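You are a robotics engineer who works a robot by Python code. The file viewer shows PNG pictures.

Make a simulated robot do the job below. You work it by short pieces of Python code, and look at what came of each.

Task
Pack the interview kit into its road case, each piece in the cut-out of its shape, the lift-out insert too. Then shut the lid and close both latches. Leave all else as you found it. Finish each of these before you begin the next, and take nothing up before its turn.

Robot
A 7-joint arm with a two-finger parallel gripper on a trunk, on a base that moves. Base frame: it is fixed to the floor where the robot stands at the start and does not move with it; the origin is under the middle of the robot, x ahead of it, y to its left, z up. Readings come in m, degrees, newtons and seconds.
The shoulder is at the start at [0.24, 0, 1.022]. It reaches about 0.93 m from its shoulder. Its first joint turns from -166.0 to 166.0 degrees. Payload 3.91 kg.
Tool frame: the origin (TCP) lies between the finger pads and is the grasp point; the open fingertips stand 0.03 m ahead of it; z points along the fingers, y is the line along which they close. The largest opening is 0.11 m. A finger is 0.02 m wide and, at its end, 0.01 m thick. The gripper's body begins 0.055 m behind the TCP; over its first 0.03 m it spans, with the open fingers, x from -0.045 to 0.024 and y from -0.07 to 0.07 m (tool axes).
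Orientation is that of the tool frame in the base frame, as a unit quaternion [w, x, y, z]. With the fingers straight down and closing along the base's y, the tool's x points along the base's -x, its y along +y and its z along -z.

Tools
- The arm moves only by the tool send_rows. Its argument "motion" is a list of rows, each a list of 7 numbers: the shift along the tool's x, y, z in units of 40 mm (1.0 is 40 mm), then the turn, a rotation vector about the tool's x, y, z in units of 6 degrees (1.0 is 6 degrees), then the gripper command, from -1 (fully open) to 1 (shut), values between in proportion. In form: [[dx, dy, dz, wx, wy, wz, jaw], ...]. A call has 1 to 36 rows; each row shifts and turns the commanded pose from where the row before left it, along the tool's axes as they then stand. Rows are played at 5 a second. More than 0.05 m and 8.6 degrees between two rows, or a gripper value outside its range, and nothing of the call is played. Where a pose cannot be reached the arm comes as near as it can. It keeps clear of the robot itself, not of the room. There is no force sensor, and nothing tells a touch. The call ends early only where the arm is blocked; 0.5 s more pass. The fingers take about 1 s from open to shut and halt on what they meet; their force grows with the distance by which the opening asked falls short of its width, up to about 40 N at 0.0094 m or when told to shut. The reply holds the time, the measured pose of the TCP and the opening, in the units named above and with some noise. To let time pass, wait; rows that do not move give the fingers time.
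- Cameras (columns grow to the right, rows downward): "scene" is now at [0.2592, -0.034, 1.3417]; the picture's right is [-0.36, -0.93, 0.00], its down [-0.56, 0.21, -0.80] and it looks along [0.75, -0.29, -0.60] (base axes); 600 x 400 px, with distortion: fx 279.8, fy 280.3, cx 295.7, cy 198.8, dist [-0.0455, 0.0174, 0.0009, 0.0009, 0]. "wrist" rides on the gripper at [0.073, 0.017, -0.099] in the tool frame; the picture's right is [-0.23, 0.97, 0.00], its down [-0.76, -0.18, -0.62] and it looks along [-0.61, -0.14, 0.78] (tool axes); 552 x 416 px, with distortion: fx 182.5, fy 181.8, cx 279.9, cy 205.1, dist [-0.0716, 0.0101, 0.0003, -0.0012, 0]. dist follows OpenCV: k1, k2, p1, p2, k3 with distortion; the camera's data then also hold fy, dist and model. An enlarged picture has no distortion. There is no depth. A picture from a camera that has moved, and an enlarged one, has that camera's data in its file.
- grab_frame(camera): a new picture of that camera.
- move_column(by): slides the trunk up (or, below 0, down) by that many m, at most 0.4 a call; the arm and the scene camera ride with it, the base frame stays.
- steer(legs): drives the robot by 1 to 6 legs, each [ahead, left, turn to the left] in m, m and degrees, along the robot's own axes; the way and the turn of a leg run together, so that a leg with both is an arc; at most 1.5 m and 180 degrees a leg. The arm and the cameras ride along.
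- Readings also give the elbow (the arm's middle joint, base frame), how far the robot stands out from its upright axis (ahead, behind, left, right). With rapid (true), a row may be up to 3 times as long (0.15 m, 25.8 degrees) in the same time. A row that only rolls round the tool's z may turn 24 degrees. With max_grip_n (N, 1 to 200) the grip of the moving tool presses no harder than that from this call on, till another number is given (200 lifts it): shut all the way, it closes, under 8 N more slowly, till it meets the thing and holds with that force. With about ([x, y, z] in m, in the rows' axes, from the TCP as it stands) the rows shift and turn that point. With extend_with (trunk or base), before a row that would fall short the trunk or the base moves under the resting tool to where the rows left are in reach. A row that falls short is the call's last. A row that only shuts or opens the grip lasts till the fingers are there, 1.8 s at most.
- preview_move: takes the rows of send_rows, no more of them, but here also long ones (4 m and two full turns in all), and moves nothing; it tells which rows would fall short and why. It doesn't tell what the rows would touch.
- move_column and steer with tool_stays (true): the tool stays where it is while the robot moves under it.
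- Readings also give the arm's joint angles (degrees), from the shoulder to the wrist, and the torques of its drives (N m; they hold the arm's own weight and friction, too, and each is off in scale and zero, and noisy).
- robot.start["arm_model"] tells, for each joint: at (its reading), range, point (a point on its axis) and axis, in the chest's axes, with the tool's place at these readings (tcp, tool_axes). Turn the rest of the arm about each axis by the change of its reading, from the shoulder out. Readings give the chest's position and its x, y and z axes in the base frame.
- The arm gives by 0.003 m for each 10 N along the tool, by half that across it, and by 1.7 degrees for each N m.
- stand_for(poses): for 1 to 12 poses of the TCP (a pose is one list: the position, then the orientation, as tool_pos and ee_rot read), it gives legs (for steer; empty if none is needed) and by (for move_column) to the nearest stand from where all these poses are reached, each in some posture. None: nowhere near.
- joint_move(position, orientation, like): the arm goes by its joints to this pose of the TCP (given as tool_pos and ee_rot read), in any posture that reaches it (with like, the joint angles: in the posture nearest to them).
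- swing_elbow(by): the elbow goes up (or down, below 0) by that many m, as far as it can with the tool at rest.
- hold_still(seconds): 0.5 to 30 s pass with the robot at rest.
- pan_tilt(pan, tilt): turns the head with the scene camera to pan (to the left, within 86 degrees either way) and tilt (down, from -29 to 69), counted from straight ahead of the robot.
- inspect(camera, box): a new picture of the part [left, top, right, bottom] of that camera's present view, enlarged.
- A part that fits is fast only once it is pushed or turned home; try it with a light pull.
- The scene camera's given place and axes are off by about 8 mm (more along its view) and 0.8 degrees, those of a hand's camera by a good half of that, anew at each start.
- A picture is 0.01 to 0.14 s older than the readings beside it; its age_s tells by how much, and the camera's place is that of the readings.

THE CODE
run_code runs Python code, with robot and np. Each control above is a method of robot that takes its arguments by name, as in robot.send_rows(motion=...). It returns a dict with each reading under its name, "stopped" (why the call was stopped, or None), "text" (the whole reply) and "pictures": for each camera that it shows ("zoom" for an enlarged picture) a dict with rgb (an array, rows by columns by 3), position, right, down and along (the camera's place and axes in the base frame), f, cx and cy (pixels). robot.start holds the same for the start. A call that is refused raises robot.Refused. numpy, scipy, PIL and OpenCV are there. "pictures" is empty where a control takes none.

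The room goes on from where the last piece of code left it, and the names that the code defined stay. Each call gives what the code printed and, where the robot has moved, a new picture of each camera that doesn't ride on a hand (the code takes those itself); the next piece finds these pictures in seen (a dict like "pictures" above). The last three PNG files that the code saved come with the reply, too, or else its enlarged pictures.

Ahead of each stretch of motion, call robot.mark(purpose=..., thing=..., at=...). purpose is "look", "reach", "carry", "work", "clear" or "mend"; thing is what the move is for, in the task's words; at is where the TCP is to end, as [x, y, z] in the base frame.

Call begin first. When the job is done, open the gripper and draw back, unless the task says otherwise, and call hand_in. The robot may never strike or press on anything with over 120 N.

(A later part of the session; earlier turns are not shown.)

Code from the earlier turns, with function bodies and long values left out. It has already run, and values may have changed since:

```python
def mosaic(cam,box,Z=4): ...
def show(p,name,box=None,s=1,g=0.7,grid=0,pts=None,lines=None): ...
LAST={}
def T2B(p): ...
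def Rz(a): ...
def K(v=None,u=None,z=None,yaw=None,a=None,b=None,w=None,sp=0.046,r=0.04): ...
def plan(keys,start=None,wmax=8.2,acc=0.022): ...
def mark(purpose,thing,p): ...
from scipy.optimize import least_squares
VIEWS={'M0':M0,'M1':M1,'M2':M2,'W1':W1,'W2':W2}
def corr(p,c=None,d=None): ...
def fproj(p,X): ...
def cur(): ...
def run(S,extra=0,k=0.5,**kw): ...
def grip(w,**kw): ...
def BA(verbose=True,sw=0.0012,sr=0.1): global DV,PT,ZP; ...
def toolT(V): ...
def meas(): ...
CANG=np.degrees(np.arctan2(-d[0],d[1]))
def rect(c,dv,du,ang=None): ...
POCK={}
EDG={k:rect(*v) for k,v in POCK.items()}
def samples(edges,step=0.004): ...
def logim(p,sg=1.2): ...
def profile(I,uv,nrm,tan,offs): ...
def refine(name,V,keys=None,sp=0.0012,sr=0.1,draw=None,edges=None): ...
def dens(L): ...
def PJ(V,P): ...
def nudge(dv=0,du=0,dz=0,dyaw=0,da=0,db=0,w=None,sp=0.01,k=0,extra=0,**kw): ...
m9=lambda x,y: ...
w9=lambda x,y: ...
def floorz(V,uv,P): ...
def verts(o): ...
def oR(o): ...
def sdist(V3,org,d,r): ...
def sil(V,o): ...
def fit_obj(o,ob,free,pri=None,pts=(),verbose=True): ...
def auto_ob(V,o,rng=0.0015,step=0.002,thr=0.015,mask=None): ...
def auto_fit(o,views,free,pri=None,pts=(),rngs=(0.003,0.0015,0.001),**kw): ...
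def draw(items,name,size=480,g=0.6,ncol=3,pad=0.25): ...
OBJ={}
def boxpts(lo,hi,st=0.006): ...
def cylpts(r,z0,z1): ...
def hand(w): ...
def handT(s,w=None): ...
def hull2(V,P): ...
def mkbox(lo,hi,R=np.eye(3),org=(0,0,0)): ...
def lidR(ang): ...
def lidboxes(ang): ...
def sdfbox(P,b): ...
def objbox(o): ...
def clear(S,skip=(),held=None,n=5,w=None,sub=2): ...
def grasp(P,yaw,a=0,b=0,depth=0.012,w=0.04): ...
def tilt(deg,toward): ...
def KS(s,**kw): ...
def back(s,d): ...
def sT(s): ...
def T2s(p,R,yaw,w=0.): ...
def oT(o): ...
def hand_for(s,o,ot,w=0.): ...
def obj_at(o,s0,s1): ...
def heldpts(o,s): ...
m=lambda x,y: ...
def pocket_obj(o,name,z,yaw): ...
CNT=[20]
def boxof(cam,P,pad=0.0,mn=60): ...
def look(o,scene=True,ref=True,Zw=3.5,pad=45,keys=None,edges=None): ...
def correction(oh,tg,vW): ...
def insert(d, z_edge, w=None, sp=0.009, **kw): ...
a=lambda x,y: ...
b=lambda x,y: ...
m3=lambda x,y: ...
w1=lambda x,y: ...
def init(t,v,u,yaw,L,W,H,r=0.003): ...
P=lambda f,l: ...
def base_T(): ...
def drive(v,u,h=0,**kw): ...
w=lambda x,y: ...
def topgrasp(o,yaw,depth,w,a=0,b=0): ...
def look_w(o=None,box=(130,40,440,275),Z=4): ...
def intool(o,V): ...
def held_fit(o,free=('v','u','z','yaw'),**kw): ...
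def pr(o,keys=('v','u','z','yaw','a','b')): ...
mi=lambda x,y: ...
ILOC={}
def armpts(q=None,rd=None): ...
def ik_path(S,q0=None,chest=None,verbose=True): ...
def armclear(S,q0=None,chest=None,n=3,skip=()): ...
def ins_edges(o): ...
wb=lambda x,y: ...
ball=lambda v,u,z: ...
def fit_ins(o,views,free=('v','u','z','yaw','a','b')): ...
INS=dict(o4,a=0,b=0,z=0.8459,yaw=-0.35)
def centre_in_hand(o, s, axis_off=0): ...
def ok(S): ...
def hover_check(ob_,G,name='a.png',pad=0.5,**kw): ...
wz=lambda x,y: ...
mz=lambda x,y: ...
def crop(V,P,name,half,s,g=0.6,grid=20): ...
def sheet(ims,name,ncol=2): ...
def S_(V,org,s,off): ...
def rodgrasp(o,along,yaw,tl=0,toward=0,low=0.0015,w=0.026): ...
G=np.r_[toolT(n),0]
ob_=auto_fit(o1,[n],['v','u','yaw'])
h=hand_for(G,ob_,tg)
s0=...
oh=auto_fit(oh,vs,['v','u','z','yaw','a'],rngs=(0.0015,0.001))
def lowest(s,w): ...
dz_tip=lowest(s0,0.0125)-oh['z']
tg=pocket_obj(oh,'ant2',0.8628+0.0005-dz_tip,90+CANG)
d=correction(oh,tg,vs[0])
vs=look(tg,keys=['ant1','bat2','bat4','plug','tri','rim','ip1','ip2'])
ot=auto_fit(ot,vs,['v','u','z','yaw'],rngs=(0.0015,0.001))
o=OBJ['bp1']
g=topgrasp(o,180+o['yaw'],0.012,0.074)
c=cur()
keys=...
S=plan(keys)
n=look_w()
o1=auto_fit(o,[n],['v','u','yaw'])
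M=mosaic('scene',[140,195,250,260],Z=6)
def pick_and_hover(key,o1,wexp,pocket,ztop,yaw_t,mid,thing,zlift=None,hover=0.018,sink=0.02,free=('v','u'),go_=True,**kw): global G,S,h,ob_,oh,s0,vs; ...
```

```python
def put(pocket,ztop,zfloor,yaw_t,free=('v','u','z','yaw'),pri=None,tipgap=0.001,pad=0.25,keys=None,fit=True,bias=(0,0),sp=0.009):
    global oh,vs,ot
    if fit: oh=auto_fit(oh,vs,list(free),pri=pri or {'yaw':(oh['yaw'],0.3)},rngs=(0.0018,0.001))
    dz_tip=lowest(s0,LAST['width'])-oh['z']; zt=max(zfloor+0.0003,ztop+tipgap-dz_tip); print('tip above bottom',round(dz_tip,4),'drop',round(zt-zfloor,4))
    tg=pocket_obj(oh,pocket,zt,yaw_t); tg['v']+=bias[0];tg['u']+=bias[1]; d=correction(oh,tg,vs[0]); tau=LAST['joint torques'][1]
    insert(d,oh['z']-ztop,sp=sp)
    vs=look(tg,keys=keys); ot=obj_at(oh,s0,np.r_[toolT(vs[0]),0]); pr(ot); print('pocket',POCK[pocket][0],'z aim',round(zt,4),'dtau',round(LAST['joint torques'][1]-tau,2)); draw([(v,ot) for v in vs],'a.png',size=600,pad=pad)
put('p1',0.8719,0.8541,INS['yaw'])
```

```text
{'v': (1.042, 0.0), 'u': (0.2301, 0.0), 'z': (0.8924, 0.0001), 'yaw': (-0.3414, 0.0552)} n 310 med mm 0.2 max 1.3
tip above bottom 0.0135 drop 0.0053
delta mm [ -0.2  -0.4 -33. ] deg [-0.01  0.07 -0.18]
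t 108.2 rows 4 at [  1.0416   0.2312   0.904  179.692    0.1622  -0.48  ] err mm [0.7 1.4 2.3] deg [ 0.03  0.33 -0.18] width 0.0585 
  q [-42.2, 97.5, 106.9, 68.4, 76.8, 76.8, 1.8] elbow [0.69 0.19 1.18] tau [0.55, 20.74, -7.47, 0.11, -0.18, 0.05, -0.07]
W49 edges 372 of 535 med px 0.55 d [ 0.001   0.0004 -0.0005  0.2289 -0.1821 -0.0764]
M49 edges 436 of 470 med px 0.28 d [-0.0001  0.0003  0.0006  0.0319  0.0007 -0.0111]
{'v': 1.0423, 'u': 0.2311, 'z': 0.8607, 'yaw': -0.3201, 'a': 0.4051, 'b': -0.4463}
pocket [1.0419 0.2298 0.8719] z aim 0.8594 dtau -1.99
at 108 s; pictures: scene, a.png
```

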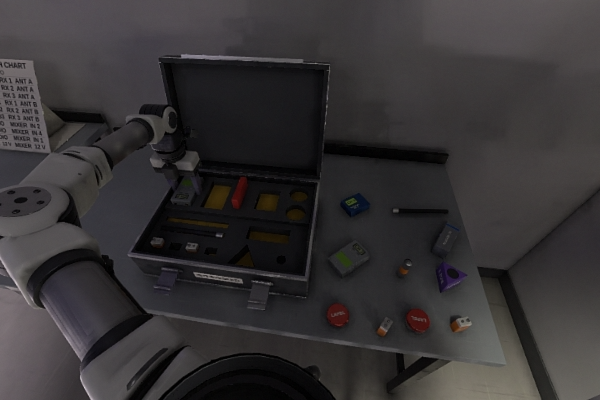

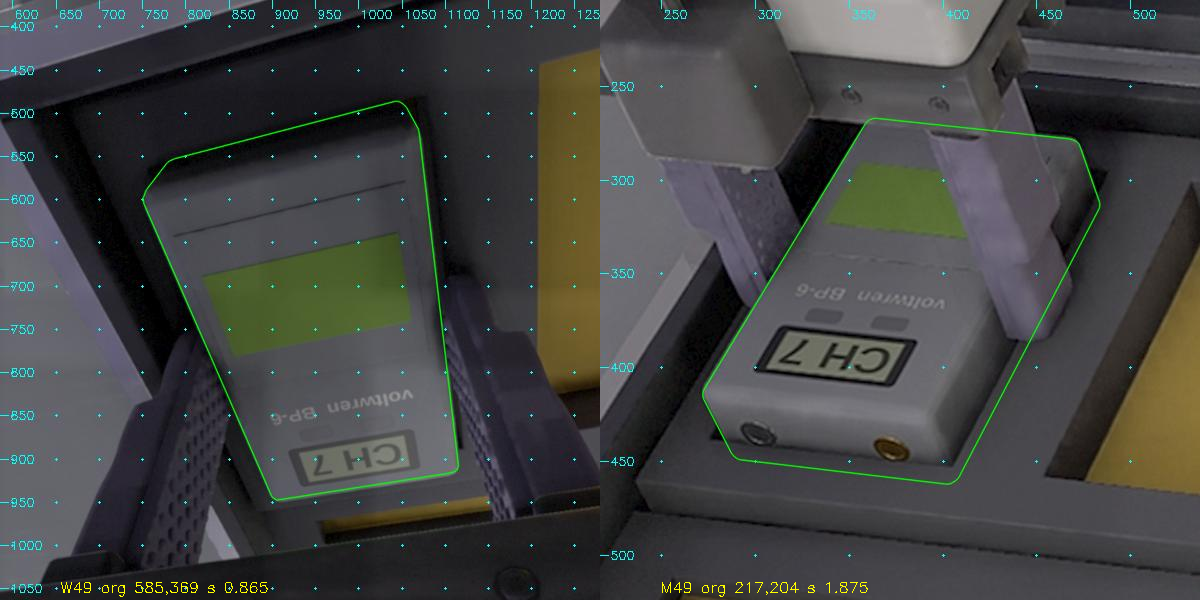

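```python
def release_and_reach(thing,wrel,key,g,mid,thing2,free=('v','u','yaw'),skip=(),final=None,pad=0.25):
    global o1,S
    c=cur(); c[6]=wrel; keys=mid(c,g)+(final or [KS(back(g,0.025),r=0.01),KS(g,sp=0.015)])
    S=plan(keys,start=c); clear(S[1:],n=5,skip=skip); armclear(S); t=ok(S); print(t)
    if t!='OK': return
    mark('clear',thing,S[min(3,len(S)-1)]); grip(wrel); mark('reach',thing2,g); run(S)
    n=look_w(); o1=auto_fit(OBJ[key],[n],list(free)); intool(o1,n); draw([(n,o1)],'a.png',size=550,pad=pad)
    M=mosaic('scene',[125,160,330,295],Z=6); CNT[0]+=1; refine(f'C{CNT[0]}',M); show(M,'b.png',None,1,g=0.6); return n
OBJ['bp1']=pocket_obj(ot,'p1',0.8541,INS['yaw']); EDG.pop('ip1')
o=OBJ['bp2']; g=topgrasp(o,180+o['yaw'],0.012,0.074)
release_and_reach('bodypack',0.0635,'bp2',g,lambda c,g:[K(z=0.935,sp=0.03,r=0.01),K(1.03,0.20,0.975,176,r=0.03),KS(g,z=0.97,r=0.07)],'second bodypack')
```

```text
clear: [(('fing', 'caseL'), 5.0, 0.0), (('fing', 'bp1'), 8.0, 0.0), (('fing', 'bp2'), 8.1, 15.0), (('fing', 'table'), 13.6, 16.0), (('fing', 'insert'), 15.3, 0.0)]
ik end q [-14.  98. 114. 114.  92.  65. -27.] max err 0.0002
arm: [(('fore', 'lidL'), 95, 0), (('fore', 'lidF'), 111, 2), (('fore', 'lidlip'), 113, 2)] elbow end [0.815 0.071 1.178]
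OK
grip: t 109.2 width 0.0631 at [  1.0414   0.2298   0.9041 179.6984  -0.026   -0.534 ] 
t 113.0 rows 17 at [  0.9377  -0.2317   0.8202 133.3617   0.1527  -0.0381] err mm [-0.1  1.4 -1. ] deg [ 0.05  0.15 -0.04] width 0.074 
  q [-14.3, 97.6, 113.7, 114.6, 93.0, 65.5, -27.7] elbow [0.817 0.074 1.177] tau [-0.15, 15.82, -8.11, 1.78, -0.02, -0.1, -0.11]
{'v': (0.9351, 0.0001), 'u': (-0.2327, 0.0001), 'yaw': (-45.8525, 0.0809)} n 164 med mm 0.35 max 1.0
top centre in tool mm [-0.6  2.2 17.4] yaw obj-tool 0.72
C51 edges 431 of 898 med px 0.32 d [-0.0003 -0.0002  0.0007 -0.0079  0.0162 -0.0117]
at 113 s; pictures: scene, a.png, b.png
```

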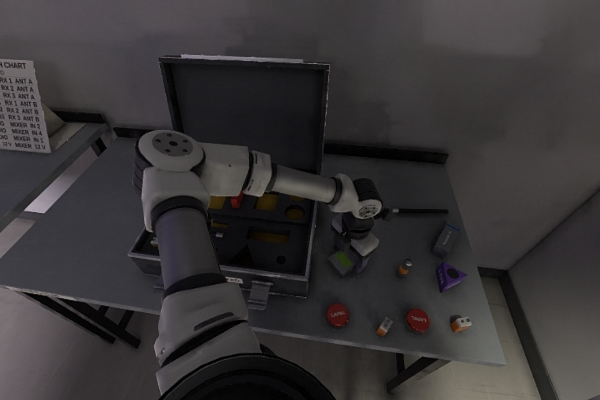

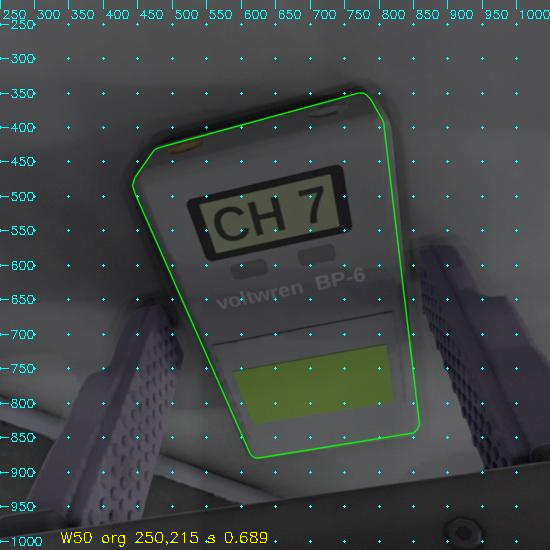

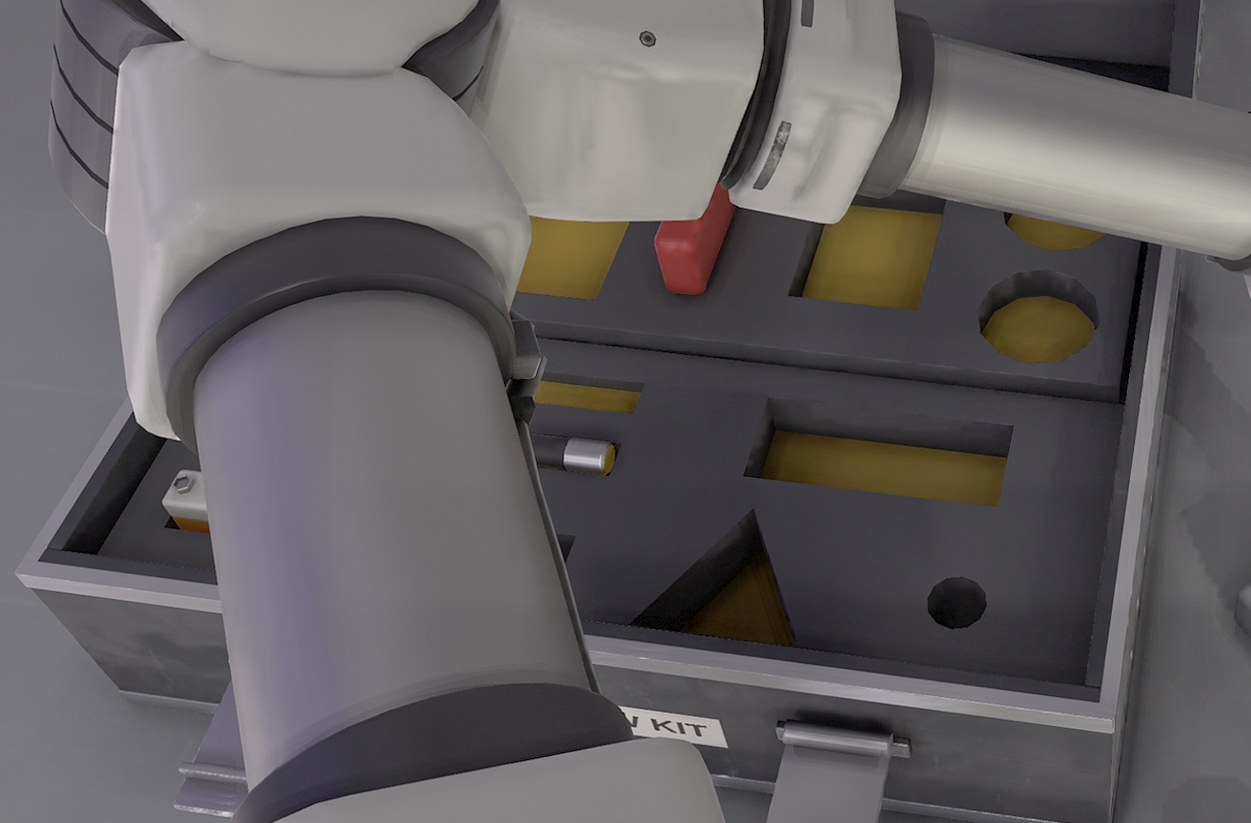

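```python
pick_and_hover('bp2',o1,0.058,'p2',0.8719,INS['yaw'],lambda c,h:[K(None,c[1]-0.003,0.975,140,r=0.05),KS(h,z=0.98,r=0.025)],'second bodypack',pad=0.25)
M=mosaic('scene',[150,165,260,230],Z=6); refine('Mz',M); b_=auto_fit(OBJ['bp1'],['Mz',vs[0]],['v','u','z','yaw'],rngs=(0.002,0.001)); draw([('Mz',b_),(vs[0],b_)],'b.png',size=500)
```

```text
grip: t 114.4 width 0.058 at [  0.9377  -0.2317   0.8204 133.3598   0.1462  -0.0651] 
{'v': (0.9365, 0.0), 'u': (-0.2315, 0.0)} n 155 med mm 0.17 max 1.1
top centre in tool mm [-0.4  0.4 17.6] yaw obj-tool -0.0
hover [  1.042    0.1453   0.933  179.65     0.0406   0.1033   0.    ]
clear: [(('held', 'table'), 15.5, 0.0), (('held', 'insert'), 17.9, 14.0), (('held', 'caseB'), 18.9, 14.0), (('fing', 'ihandle'), 20.0, 14.0), (('held', 'ihandle'), 25.3, 11.5)]
ik end q [-41. 102. 105.  81.  75.  77. -11.] max err 0.0002
arm: [(('fore', 'lidF'), 104, 14), (('fore', 'lidlip'), 106, 13), (('fore', 'caseR'), 121, 0)] elbow end [0.689 0.181 1.209]
OK
t 117.9 rows 15 at [  1.0426   0.1454   0.9326 179.4642   0.1096   0.2112] err mm [ 0.6  0.1 -0.5] deg [-0.19  0.07  0.11] width 0.058 
  q [-41.5, 102.0, 105.4, 81.2, 75.5, 77.2, -10.7] elbow [0.692 0.181 1.21 ] tau [0.49, 20.47, -8.76, -0.87, -0.06, -0.01, 0.05]
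W53 edges 354 of 700 med px 0.4 d [ 0.0012  0.0028 -0.0002  0.7658 -0.0504  0.0468]
M53 edges 351 of 452 med px 0.27 d [-0.0002 -0.      0.0003  0.0033  0.0023  0.0114]
{'v': 1.0427, 'u': 0.1435, 'z': 0.8906, 'yaw': -0.5733, 'a': -0.0801, 'b': -0.6683}
[1.0416 0.1449 0.8719]
Mz edges 274 of 362 med px 0.24 d [-0.0002  0.      0.0002  0.0054  0.0035  0.0167]
{'v': (1.0424, 0.0), 'u': (0.2309, 0.0001), 'z': (0.8546, 0.0001), 'yaw': (0.2057, 0.0764)} n 220 med mm 0.24 max 1.4
at 118 s; pictures: scene, a.png, b.png
```

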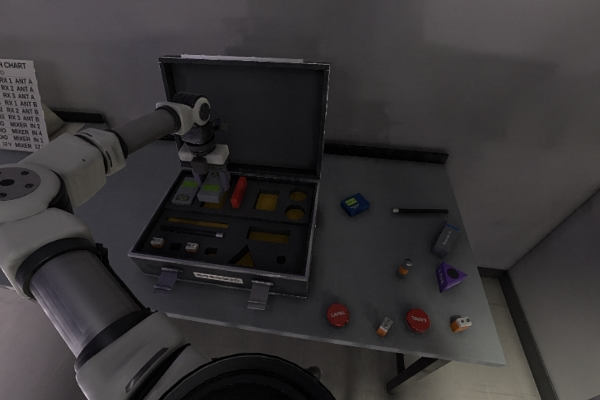

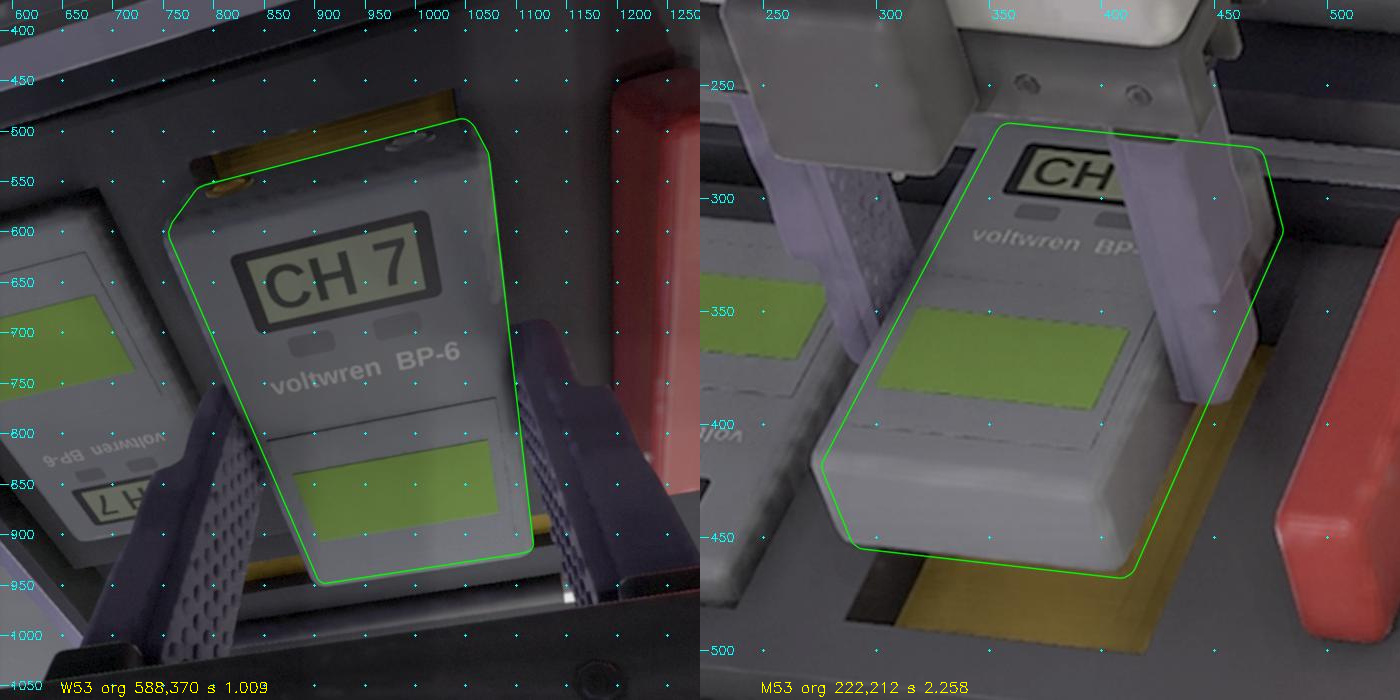

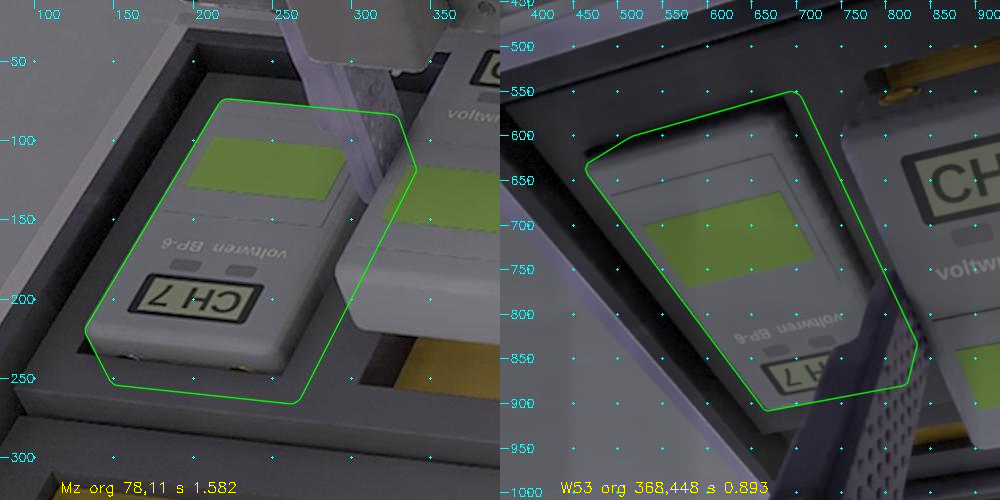

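```python
def look(o,scene=True,ref=True,Zw=3.5,pad=45,keys=None,edges=None):
    CNT[0]+=1; n=CNT[0]; out=[]
    W=mosaic('wrist',[40,0,520,275],Z=Zw); VIEWS[f'W{n}']=W; out.append(f'W{n}')
    if ref: refine(f'W{n}',W,keys=keys,edges=edges,sp=0.0008,sr=0.025)
    if scene:
        M=mosaic('scene',boxof('scene',verts(o),pad),Z=6); VIEWS[f'M{n}']=M; out.append(f'M{n}')
        if ref: refine(f'M{n}',M,keys=keys,edges=edges)
    return out
refine(vs[0],VIEWS[vs[0]],sp=0.0008,sr=0.025,draw='b.png'); s0=np.r_[toolT(vs[0]),0]; oh=obj_at(ob_,G,s0); pr(oh)
oh=auto_fit(oh,vs,['v','u','z','yaw'],pri={'yaw':(oh['yaw'],0.3)},rngs=(0.0018,0.001)); draw([(v,oh) for v in vs],'a.png',size=600)
```

```text
W53 edges 354 of 700 med px 0.4 d [ 0.0012  0.0028 -0.0001  0.7711 -0.0423  0.0456]
{'v': 1.0426, 'u': 0.1435, 'z': 0.8906, 'yaw': -0.5673, 'a': -0.0867, 'b': -0.6721}
{'v': (1.0428, 0.0), 'u': (0.1439, 0.0), 'z': (0.8919, 0.0), 'yaw': (-0.1965, 0.0729)} n 256 med mm 0.28 max 1.3
at 118 s; pictures: b.png, a.png
```

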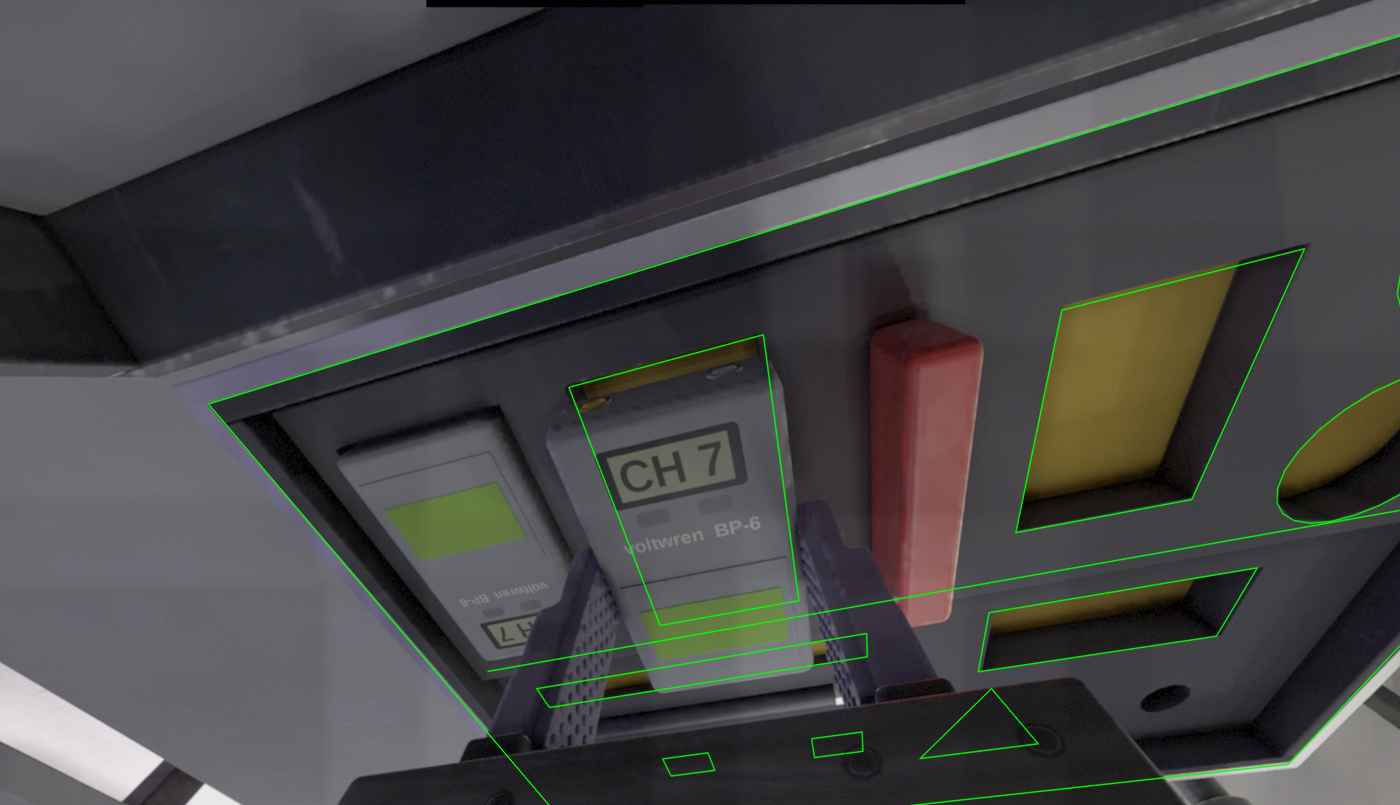

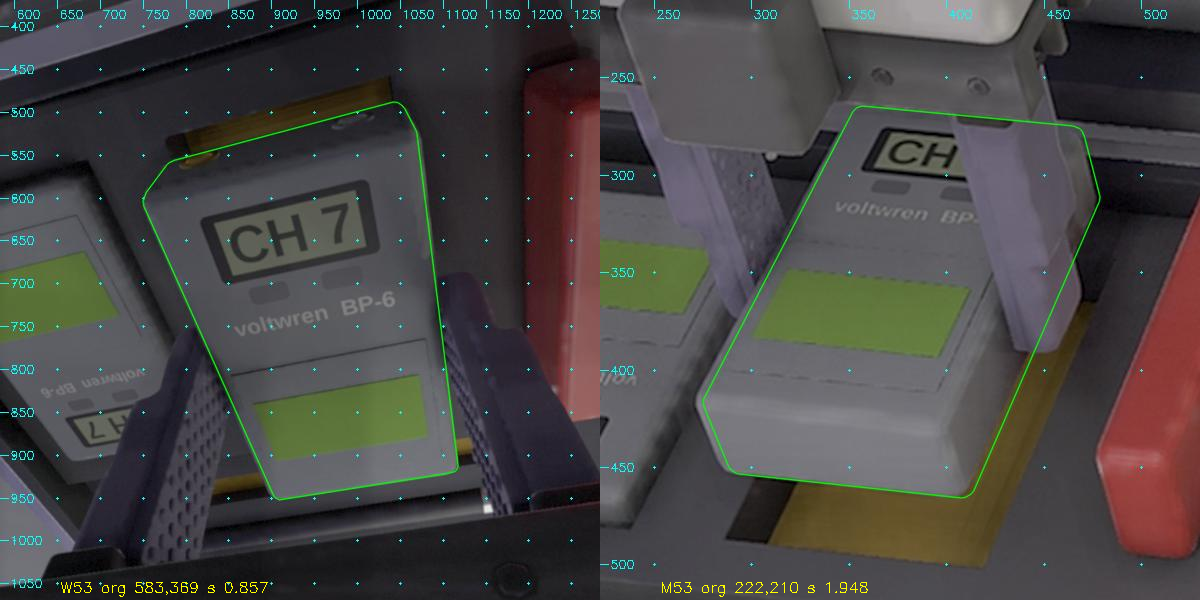

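```python
def refine(name,V,keys=None,sp=0.0008,sr=0.03,draw=None,edges=None):
    VIEWS[name]=V; I=logim(V); E=edges if edges is not None else [EDG[k] for k in (keys or EDG) if k in EDG]; P,D=samples(E); PB,DB=T2B(P),T2B(D); H,W=I.shape[:2]
    sp,sr=(0.0003,0.02) if V['cam']=='scene' else (0.0008,0.03)
    d=np.zeros(6); c=corr(V); dep=(PB-c['position'])@c['along']; uv=fproj(c,PB)
    okk=(dep>0.03)&(uv[:,0]>15)&(uv[:,1]>15)&(uv[:,0]<W-15)&(uv[:,1]<H-15)
    if V['cam']=='wrist':   # hidden by the gripper's rail
        nn=(uv-[V['cx'],V['cy']])/V['f']; okk&=~((nn[:,1]>0.215-0.135*nn[:,0])&(nn[:,0]>-0.9)&(nn[:,0]<1.0))
    PB,DB,dep=PB[okk],DB[okk],dep[okk]
    if len(dep)<10: DV[name]=d; print(name,'no edges'); return d
    for it,rng in enumerate((0.003,0.002,0.0012,0.0008)):
        c=corr(V,d=d); uv=fproj(c,PB); tan=fproj(c,PB+DB*1e-3)-uv; tan/=np.linalg.norm(tan,axis=1)[:,None]; nrm=np.c_[-tan[:,1],tan[:,0]]
        lim=np.maximum(rng*V['f']/dep,2); offs=np.arange(-np.ceil(lim.max())-1,np.ceil(lim.max())+1.01,0.25)
        g=profile(I,uv,nrm,tan,offs); pk=np.zeros_like(g,bool); pk[:,1:-1]=(g[:,1:-1]>=g[:,:-2])&(g[:,1:-1]>g[:,2:])
        sc=np.where(pk&(np.abs(offs)[None]<lim[:,None])&(g>0.02),np.minimum(g,0.06)*np.exp(-0.5*(offs[None]/lim[:,None]*1.5)**2),0)
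        good=sc.max(1)>0; tg=uv+nrm*offs[sc.argmax(1)][:,None]; mm=dep[good]/V['f']*1000; k=0.35 if it>1 else 0.7
        err=lambda x:((fproj(corr(V,d=x),PB[good])-tg[good])*nrm[good]).sum(1)*mm
        f=lambda x:(lambda e:np.r_[np.sign(e)*np.sqrt(np.log1p((e/k)**2))*k/0.5,x/np.array([sp]*3+[sr]*3)])(err(x))
        d=least_squares(f,d,x_scale=[1e-3]*3+[.1]*3).x
    DV[name]=d; print(name,'edges',good.sum(),'of',len(good),'med mm',np.median(np.abs(err(d))).round(2),'d',d.round(4))
    if draw: show(V,draw,None,min(1,1400/W),g=0.55,lines=[PJ(name,dens(L)) for L in E])
    return d
CK=['ant1','bat2','bat4','plug','tri','rim']
for V in('MA',vs[0],vs[1],'W48','W44'): refine(V,VIEWS[V],keys=CK)
i2=fit_ins(INS,['MA','W44',vs[0],vs[1]],free=('v','u','z','yaw'))
def set_insert(o):
    global INS
    INS=dict(o); IE=ins_edges(INS)
    for k,e in zip(('ip1','ip2','irx','iout','irB','irF'),IE):
        if k in EDG: EDG[k]=e
    for k in('p1','p2','rx','rB','rF'): POCK[k]=(np.array([INS['v'],INS['u'],INS['z']+0.026])+Rz(INS['yaw'])@ILOC[k][0],ILOC[k][1],ILOC[k][2])
set_insert(i2); EDG.pop('step',None)
refine(vs[0],VIEWS[vs[0]]); refine(vs[1],VIEWS[vs[1]]); s0=np.r_[toolT(vs[0]),0]; print(s0); oh=obj_at(ob_,G,s0); pr(oh)
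oh=auto_fit(oh,vs,['v','u','z','yaw'],pri={'yaw':(oh['yaw'],0.3)},rngs=(0.0018,0.001)); print(POCK['p2'][0]); draw([(v,oh) for v in vs],'a.png',size=500)
```

```text
MA edges 567 of 606 med mm 0.1 d [-0.0002 -0.      0.0003  0.0028  0.0079 -0.0046]
W53 edges 239 of 294 med mm 0.07 d [-0.0006  0.0002  0.0007 -0.0096  0.0247  0.065 ]
M53 edges 243 of 258 med mm 0.11 d [-0.0001 -0.      0.0001  0.003  -0.0008 -0.0018]
W48 edges 255 of 289 med mm 0.09 d [-0.0008  0.0005  0.0004 -0.0199 -0.0087  0.0262]
W44 edges 276 of 309 med mm 0.08 d [-0.0019  0.0012  0.0001  0.037  -0.0216  0.032 ]
{'v': 1.0416, 'u': 0.0752, 'z': 0.8451, 'yaw': -0.2142, 'a': 0.0, 'b': 0.0}
n 1231 med 0.79
W53 edges 295 of 450 med mm 0.15 d [ 0.0011  0.0006 -0.0004  0.0227 -0.0458 -0.0342]
M53 edges 269 of 376 med mm 0.09 d [-0.0001 -0.      0.0001  0.0023 -0.0015 -0.0004]
[  1.0433   0.1439   0.9336 179.4973   0.1849   0.1447   0.    ]
{'v': 1.0428, 'u': 0.1437, 'z': 0.8905, 'yaw': -0.5029, 'a': 0.144, 'b': 0.0415}
{'v': (1.0429, 0.0), 'u': (0.144, 0.0), 'z': (0.8916, 0.0001), 'yaw': (-0.1569, 0.0758)} n 253 med mm 0.36 max 1.3
[1.0417 0.145  0.8711]
at 118 s; pictures: a.png
```

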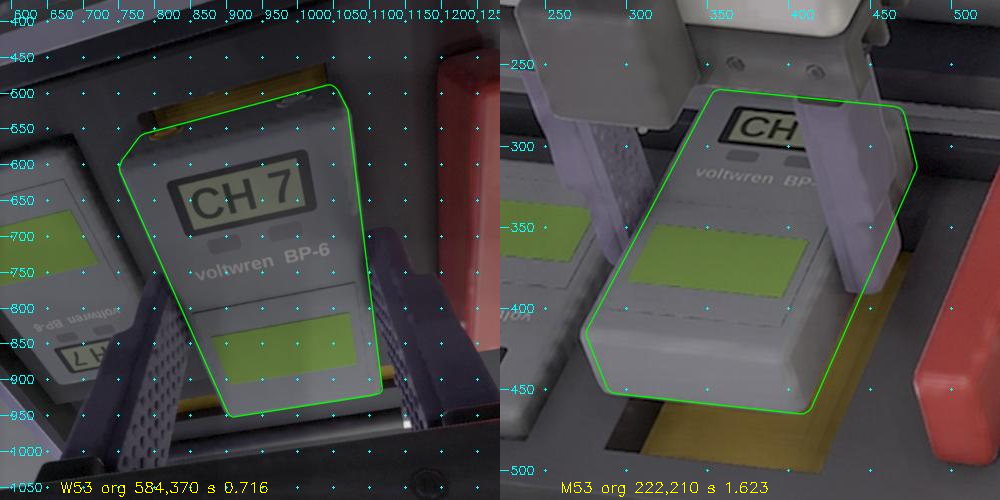

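```python
for V in vs: refine(V,VIEWS[V],keys=CK)
M=mosaic('scene',[150,160,330,295],Z=6); refine('Mz',M,keys=CK)
for VV in(['Mz'],[vs[0]],['Mz',vs[0]]): i2=fit_ins(dict(INS,z=0.8456),VV,free=('v','u','yaw'))
set_insert(i2); refine(vs[0],VIEWS[vs[0]],draw='b.png'); s0=np.r_[toolT(vs[0]),0]; print(s0); oh=obj_at(ob_,G,s0); pr(oh)
oh=auto_fit(oh,vs,['v','u','z','yaw'],pri={'yaw':(oh['yaw'],0.3)},rngs=(0.0018,0.001)); print(POCK['p2'][0]); draw([(v,oh) for v in vs],'a.png',size=500)
```

```text
W53 edges 239 of 294 med mm 0.07 d [-0.0006  0.0002  0.0007 -0.0096  0.0247  0.065 ]
M53 edges 243 of 258 med mm 0.11 d [-0.0001 -0.      0.0001  0.003  -0.0008 -0.0018]
Mz edges 550 of 566 med mm 0.1 d [-0.0002 -0.      0.0001  0.0058  0.0042 -0.0098]
{'v': 1.0419, 'u': 0.0775, 'z': 0.8456, 'yaw': -0.1099, 'a': 0.0, 'b': 0.0}
n 445 med 0.49
{'v': 1.0422, 'u': 0.0777, 'z': 0.8456, 'yaw': -0.1254, 'a': 0.0, 'b': 0.0}
n 313 med 0.75
{'v': 1.0421, 'u': 0.0776, 'z': 0.8456, 'yaw': -0.1187, 'a': 0.0, 'b': 0.0}
n 764 med 0.54
W53 edges 355 of 451 med mm 0.11 d [-0.0005  0.0003  0.0006  0.0118  0.0182  0.0624]
[  1.0432   0.1455   0.9327 179.4621   0.0804   0.1819   0.    ]
{'v': 1.0427, 'u': 0.1451, 'z': 0.8895, 'yaw': -0.5379, 'a': 0.0395, 'b': 0.0787}
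{'v': (1.0431, 0.0), 'u': (0.1455, 0.0), 'z': (0.8911, 0.0001), 'yaw': (-0.6091, 0.0547)} n 307 med mm 0.22 max 1.4
[1.0421 0.1474 0.8716]
at 118 s; pictures: b.png, a.png
```

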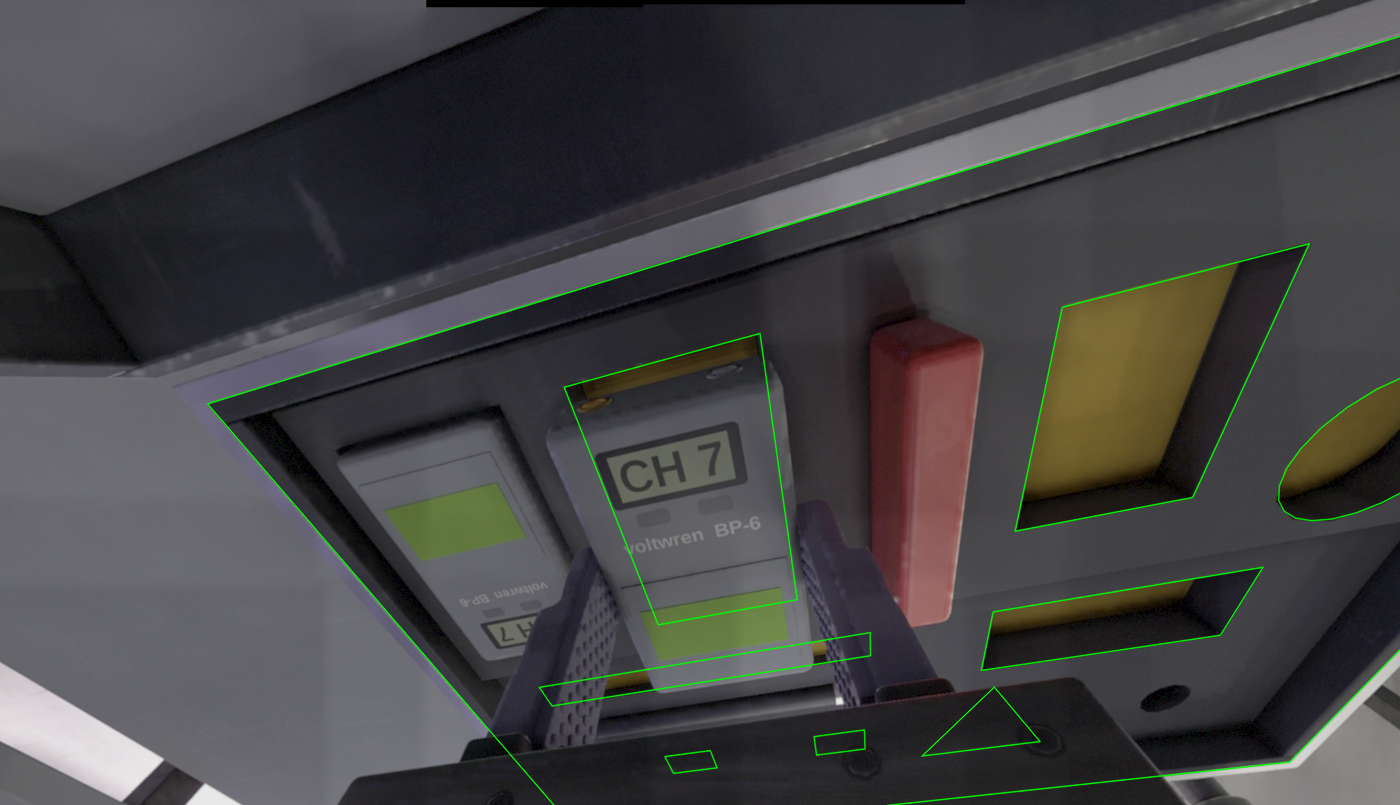

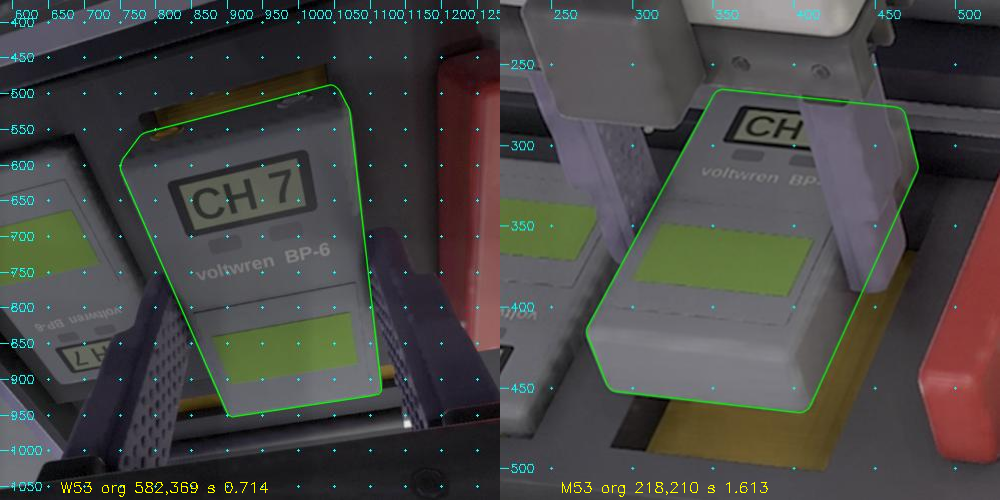

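```python
put('p2',0.8716,0.8538,INS['yaw'],fit=False,tipgap=0.0028)
```

```text
tip above bottom 0.0115 drop 0.0091
delta mm [ -1.1   1.9 -28.2] deg [ 0.49 -0.04 -0.08]
t 119.2 rows 4 at [  1.0416   0.1458   0.9034 179.962    0.0558   0.1395] err mm [ 0.3 -1.5 -1.2] deg [-0.09  0.02  0.06] width 0.058 
  q [-41.3, 99.9, 107.1, 81.1, 77.2, 75.1, -11.5] elbow [0.693 0.185 1.194] tau [1.11, 20.23, -8.93, -0.54, -0.17, 0.05, 0.01]
W54 edges 265 of 293 med mm 0.13 d [-0.0007  0.0008  0.0007  0.0054 -0.0237  0.0552]
M54 edges 376 of 412 med mm 0.12 d [-0.0001 -0.      0.      0.011   0.0015 -0.0064]
{'v': 1.0416, 'u': 0.1457, 'z': 0.862, 'yaw': -0.1038, 'a': -0.0436, 'b': 0.0454}
pocket [1.0421 0.1474 0.8716] z aim 0.8629 dtau -0.24
at 119 s; pictures: scene, a.png
```

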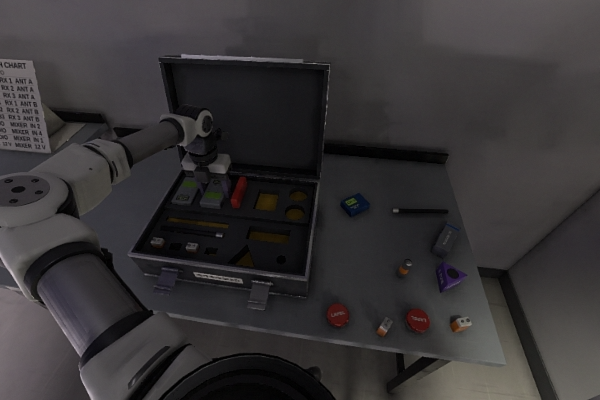

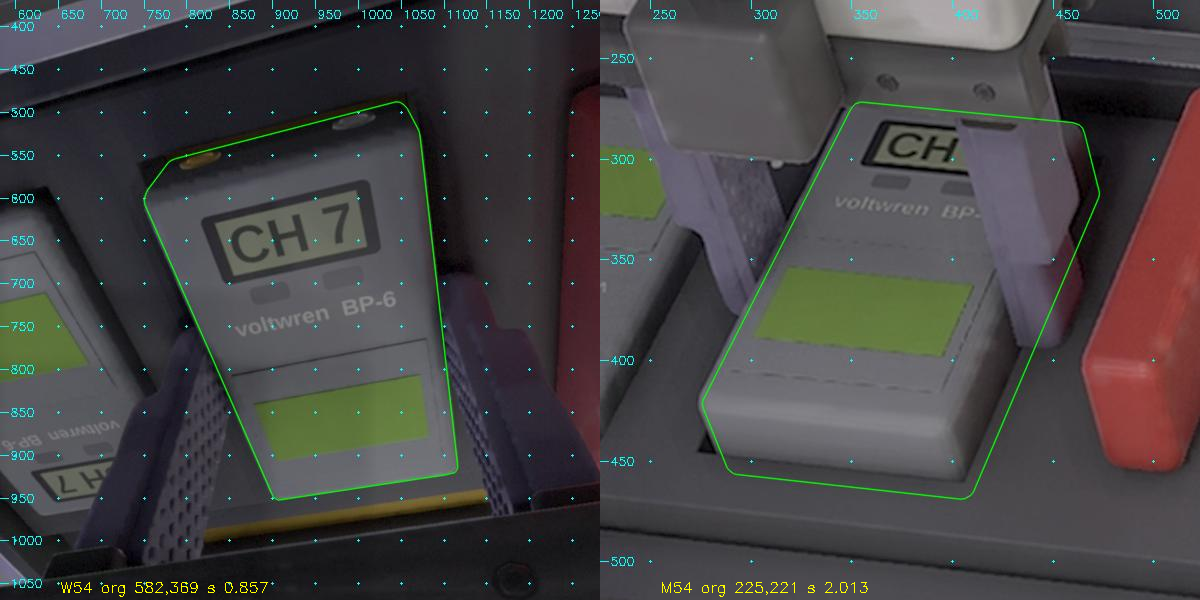

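```python
OBJ['bp2']=pocket_obj(ot,'p2',0.8538,INS['yaw']); EDG.pop('ip2')
o=OBJ['rx']; g=topgrasp(o,180+o['yaw'],0.0105,0.072)
release_and_reach('second bodypack',0.065,'rx',g,lambda c,g:[K(z=0.935,sp=0.03,r=0.01),K(1.035,0.12,0.975,176,r=0.025),K(1.04,-0.21,0.97,140,w=0.072,r=0.06),KS(g,z=0.91,r=0.04)],'receiver')
```

```text
clear: [(('fing', 'rx'), 8.1, 13.5), (('fing', 'bp2'), 12.6, 0.0), (('fing', 'ihandle'), 12.7, 0.5), (('fing', 'table'), 13.8, 14.0), (('fing', 'bp1'), 15.9, 0.0)]
ik end q [  3.  90. 108.  68.  83.  73.   7.] max err 0.0003
arm: [(('fore', 'lidR'), 52, 15), (('fore', 'lidtop'), 73, 15), (('fore', 'lidF'), 88, 12)] elbow end [ 0.863 -0.027  1.129]
OK
grip: t 120.4 width 0.0649 at [  1.041    0.1462   0.9041 179.8771   0.0326  -0.3073] 
t 123.9 rows 15 at [  1.1294  -0.2499   0.8193 127.6718   0.2534  -0.1333] err mm [-0.3 -1.  -2. ] deg [ 0.12  0.25 -0.13] width 0.0724 
  q [3.2, 89.5, 108.6, 68.6, 83.8, 72.6, 6.4] elbow [ 0.86  -0.028  1.127] tau [0.44, 21.09, -8.08, 0.48, -0.01, -0.05, 0.03]
{'v': (1.1275, 0.0), 'u': (-0.2502, 0.0), 'yaw': (-52.2187, 0.0945)} n 136 med mm 0.04 max 0.3
top centre in tool mm [-1.1  1.  18.3] yaw obj-tool 0.01
C56 edges 537 of 718 med mm 0.1 d [-0.0003 -0.0001  0.0004  0.0057  0.003  -0.011 ]
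at 124 s; pictures: scene, a.png, b.png
```

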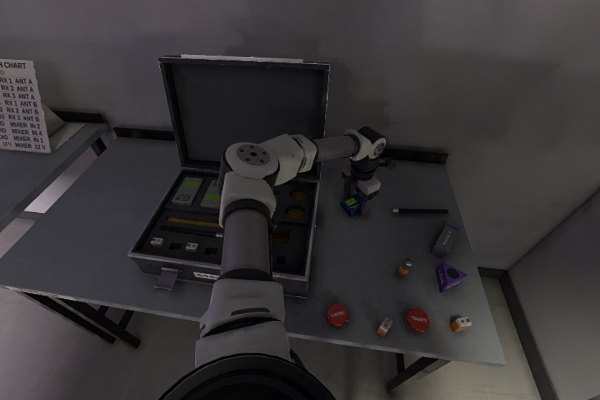

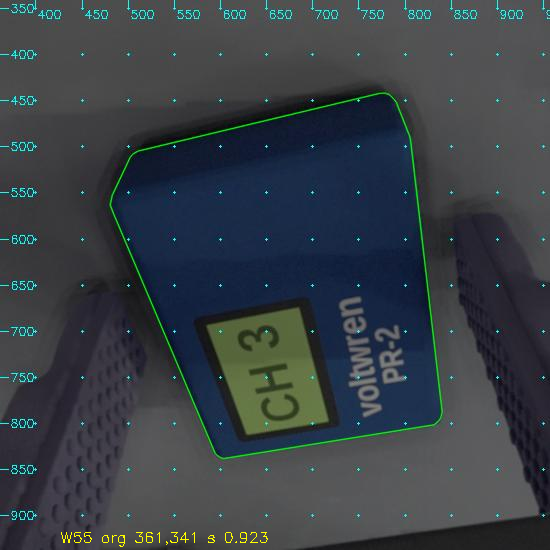

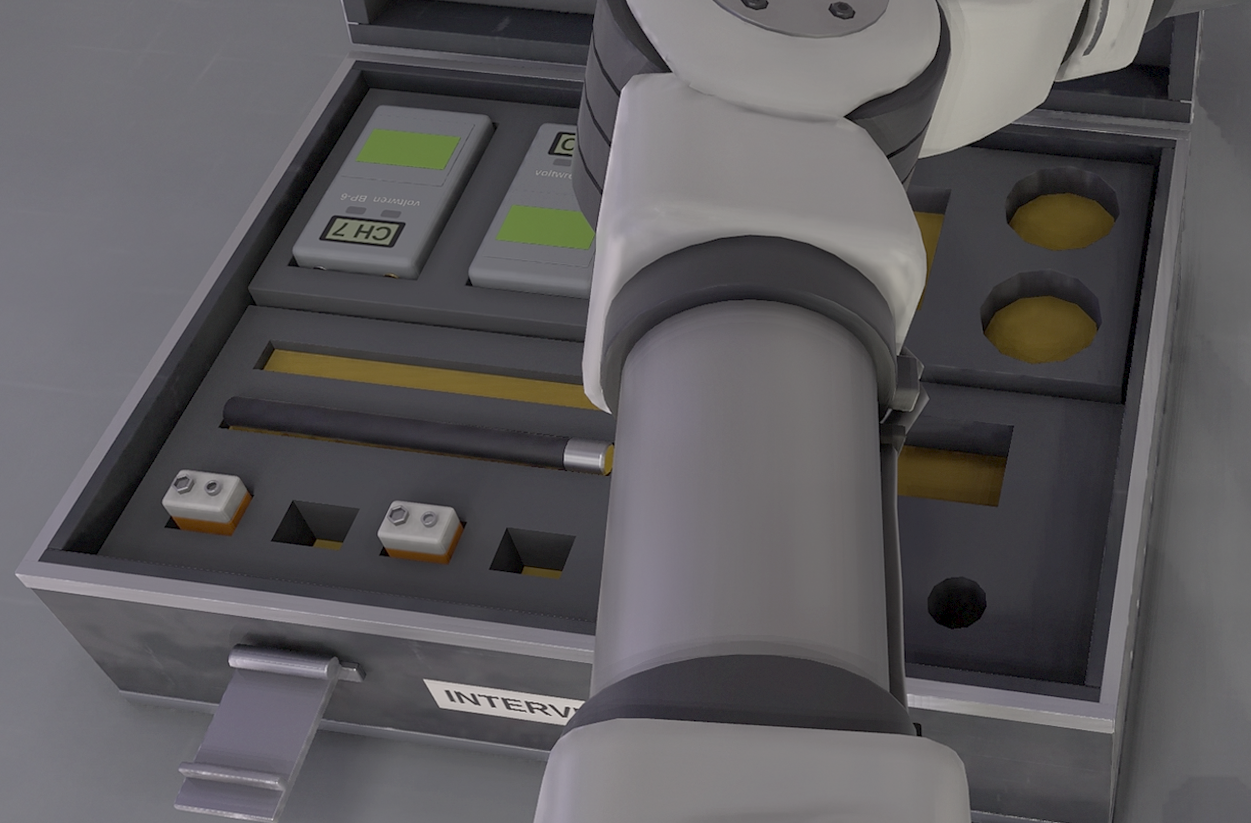

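```python
def refit_insert():
    for V in vs: refine(V,VIEWS[V],keys=CK)
    set_insert(fit_ins(dict(INS,z=0.8456),vs,free=('v','u','yaw')))
    for V in vs: refine(V,VIEWS[V])
pick_and_hover('rx',o1,0.0555,'rx',0.8716,INS['yaw'],lambda c,h:[K(c[0]-0.005,None,0.90,r=0.03),K(1.05,-0.21,0.96,150,r=0.05),KS(h,z=0.962,r=0.02)],'receiver',pad=0.3)
refit_insert(); print(POCK['rx'][0])
```

```text
grip: t 125.1 width 0.0551 at [  1.1298  -0.2496   0.8202 127.656    0.3233  -0.1451] 
{'v': (1.1289, 0.0), 'u': (-0.2489, 0.0)} n 136 med mm 0.17 max 1.0
top centre in tool mm [-1.4 -0.4 18.9] yaw obj-tool -0.0
hover [  1.0434   0.002    0.9328 179.8818   0.2761   0.2379   0.    ]
clear: [(('held', 'table'), 16.0, 0.0), (('held', 'insert'), 17.6, 10.0), (('cam', 'lidR'), 21.3, 6.5), (('fing', 'ihandle'), 24.2, 10.0), (('fing', 'table'), 29.3, 0.0)]
ik end q [-34. 105. 105.  94.  76.  75. -31.] max err 0.0003
arm: [(('fore', 'lidR'), 53, 0), (('fore', 'lidtop'), 74, 0), (('fore', 'lidF'), 91, 3)] elbow end [0.727 0.152 1.224]
OK
t 127.7 rows 11 at [  1.0437   0.0019   0.9315 179.8407   0.466    0.071 ] err mm [ 0.3 -0.1 -1.3] deg [-0.04  0.19 -0.17] width 0.0551 
  q [-34.0, 104.5, 104.9, 94.2, 76.5, 74.8, -31.2] elbow [0.726 0.156 1.226] tau [0.47, 19.14, -9.15, -0.37, -0.04, 0.07, -0.04]
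W58 edges 357 of 409 med mm 0.1 d [-0.0017  0.0003 -0.0001  0.0264 -0.0244  0.0933]
M58 edges 313 of 350 med mm 0.12 d [-0.0002 -0.     -0.      0.0032 -0.0143 -0.0068]
{'v': 1.0432, 'u': 0.0036, 'z': 0.8882, 'yaw': -0.1933, 'a': 0.1571, 'b': -0.1718}
[1.0419 0.0025 0.8716]
W58 edges 270 of 297 med mm 0.08 d [-0.0015  0.0003 -0.0001  0.0195 -0.0332  0.0813]
M58 edges 224 of 238 med mm 0.11 d [-0.0002 -0.      0.0001  0.002  -0.0083 -0.0042]
{'v': 1.0422, 'u': 0.0765, 'z': 0.8456, 'yaw': -0.1107, 'a': 0.0, 'b': 0.0}
n 701 med 0.52
W58 edges 353 of 409 med mm 0.09 d [-0.0016  0.0003 -0.0001  0.0255 -0.0304  0.0901]
M58 edges 316 of 350 med mm 0.12 d [-0.0002  0.      0.0001  0.0019 -0.003  -0.001 ]
[1.0419 0.0014 0.8716]
at 128 s; pictures: scene, a.png
```

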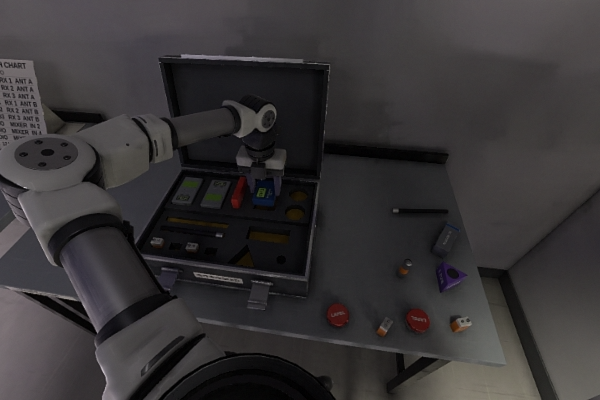

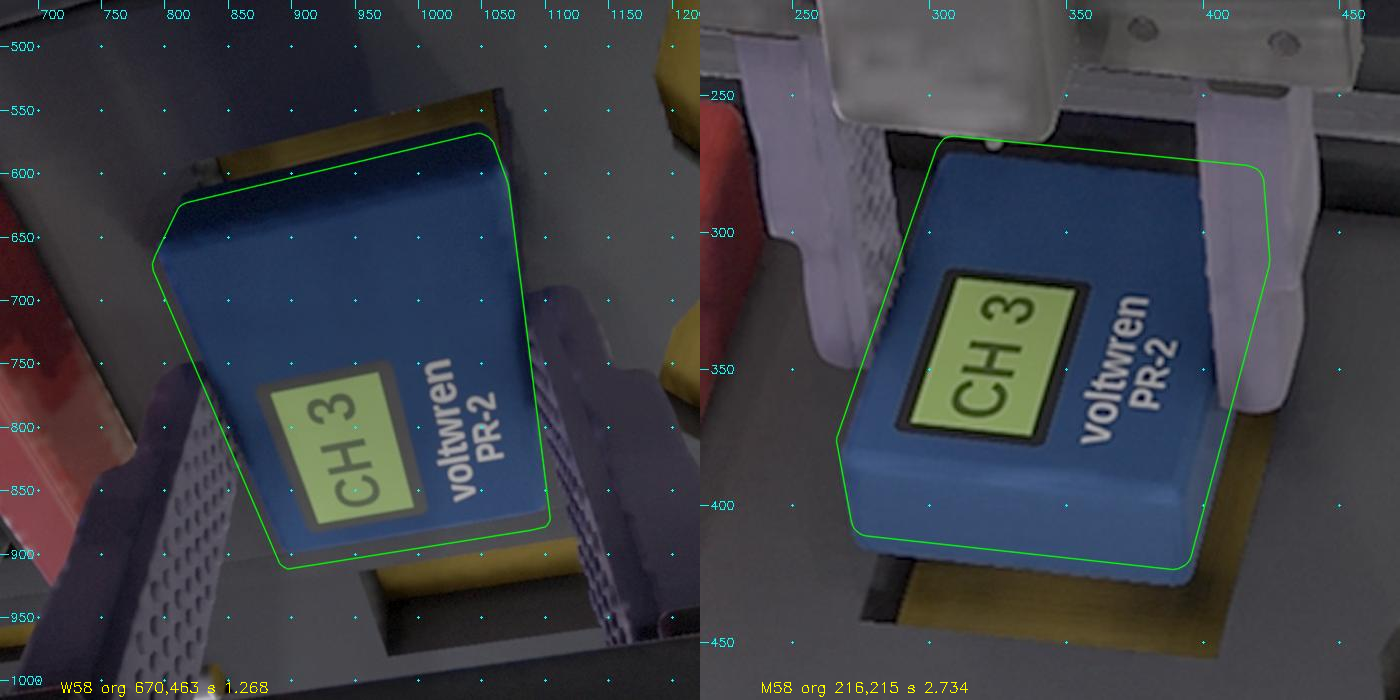

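```python
s0=np.r_[toolT(vs[0]),0]; oh=obj_at(ob_,G,s0); oh['z']-=0.005
oh=auto_fit(oh,vs,['v','u','z','yaw','a','b'],pri={'yaw':(oh['yaw'],0.3),'a':(oh['a'],0.3)},rngs=(0.003,0.0018,0.001)); draw([(v,oh) for v in vs],'b.png',size=500); print(POCK['rx'][0])
```

```text
{'v': (1.0436, 0.0), 'u': (0.0035, 0.0001), 'z': (0.8839, 0.0001), 'yaw': (-0.2617, 0.0742), 'a': (0.3862, 0.1624), 'b': (-0.2629, 0.1306)} n 240 med mm 0.09 max 1.0
[1.0419 0.0014 0.8716]
at 128 s; pictures: b.png
```

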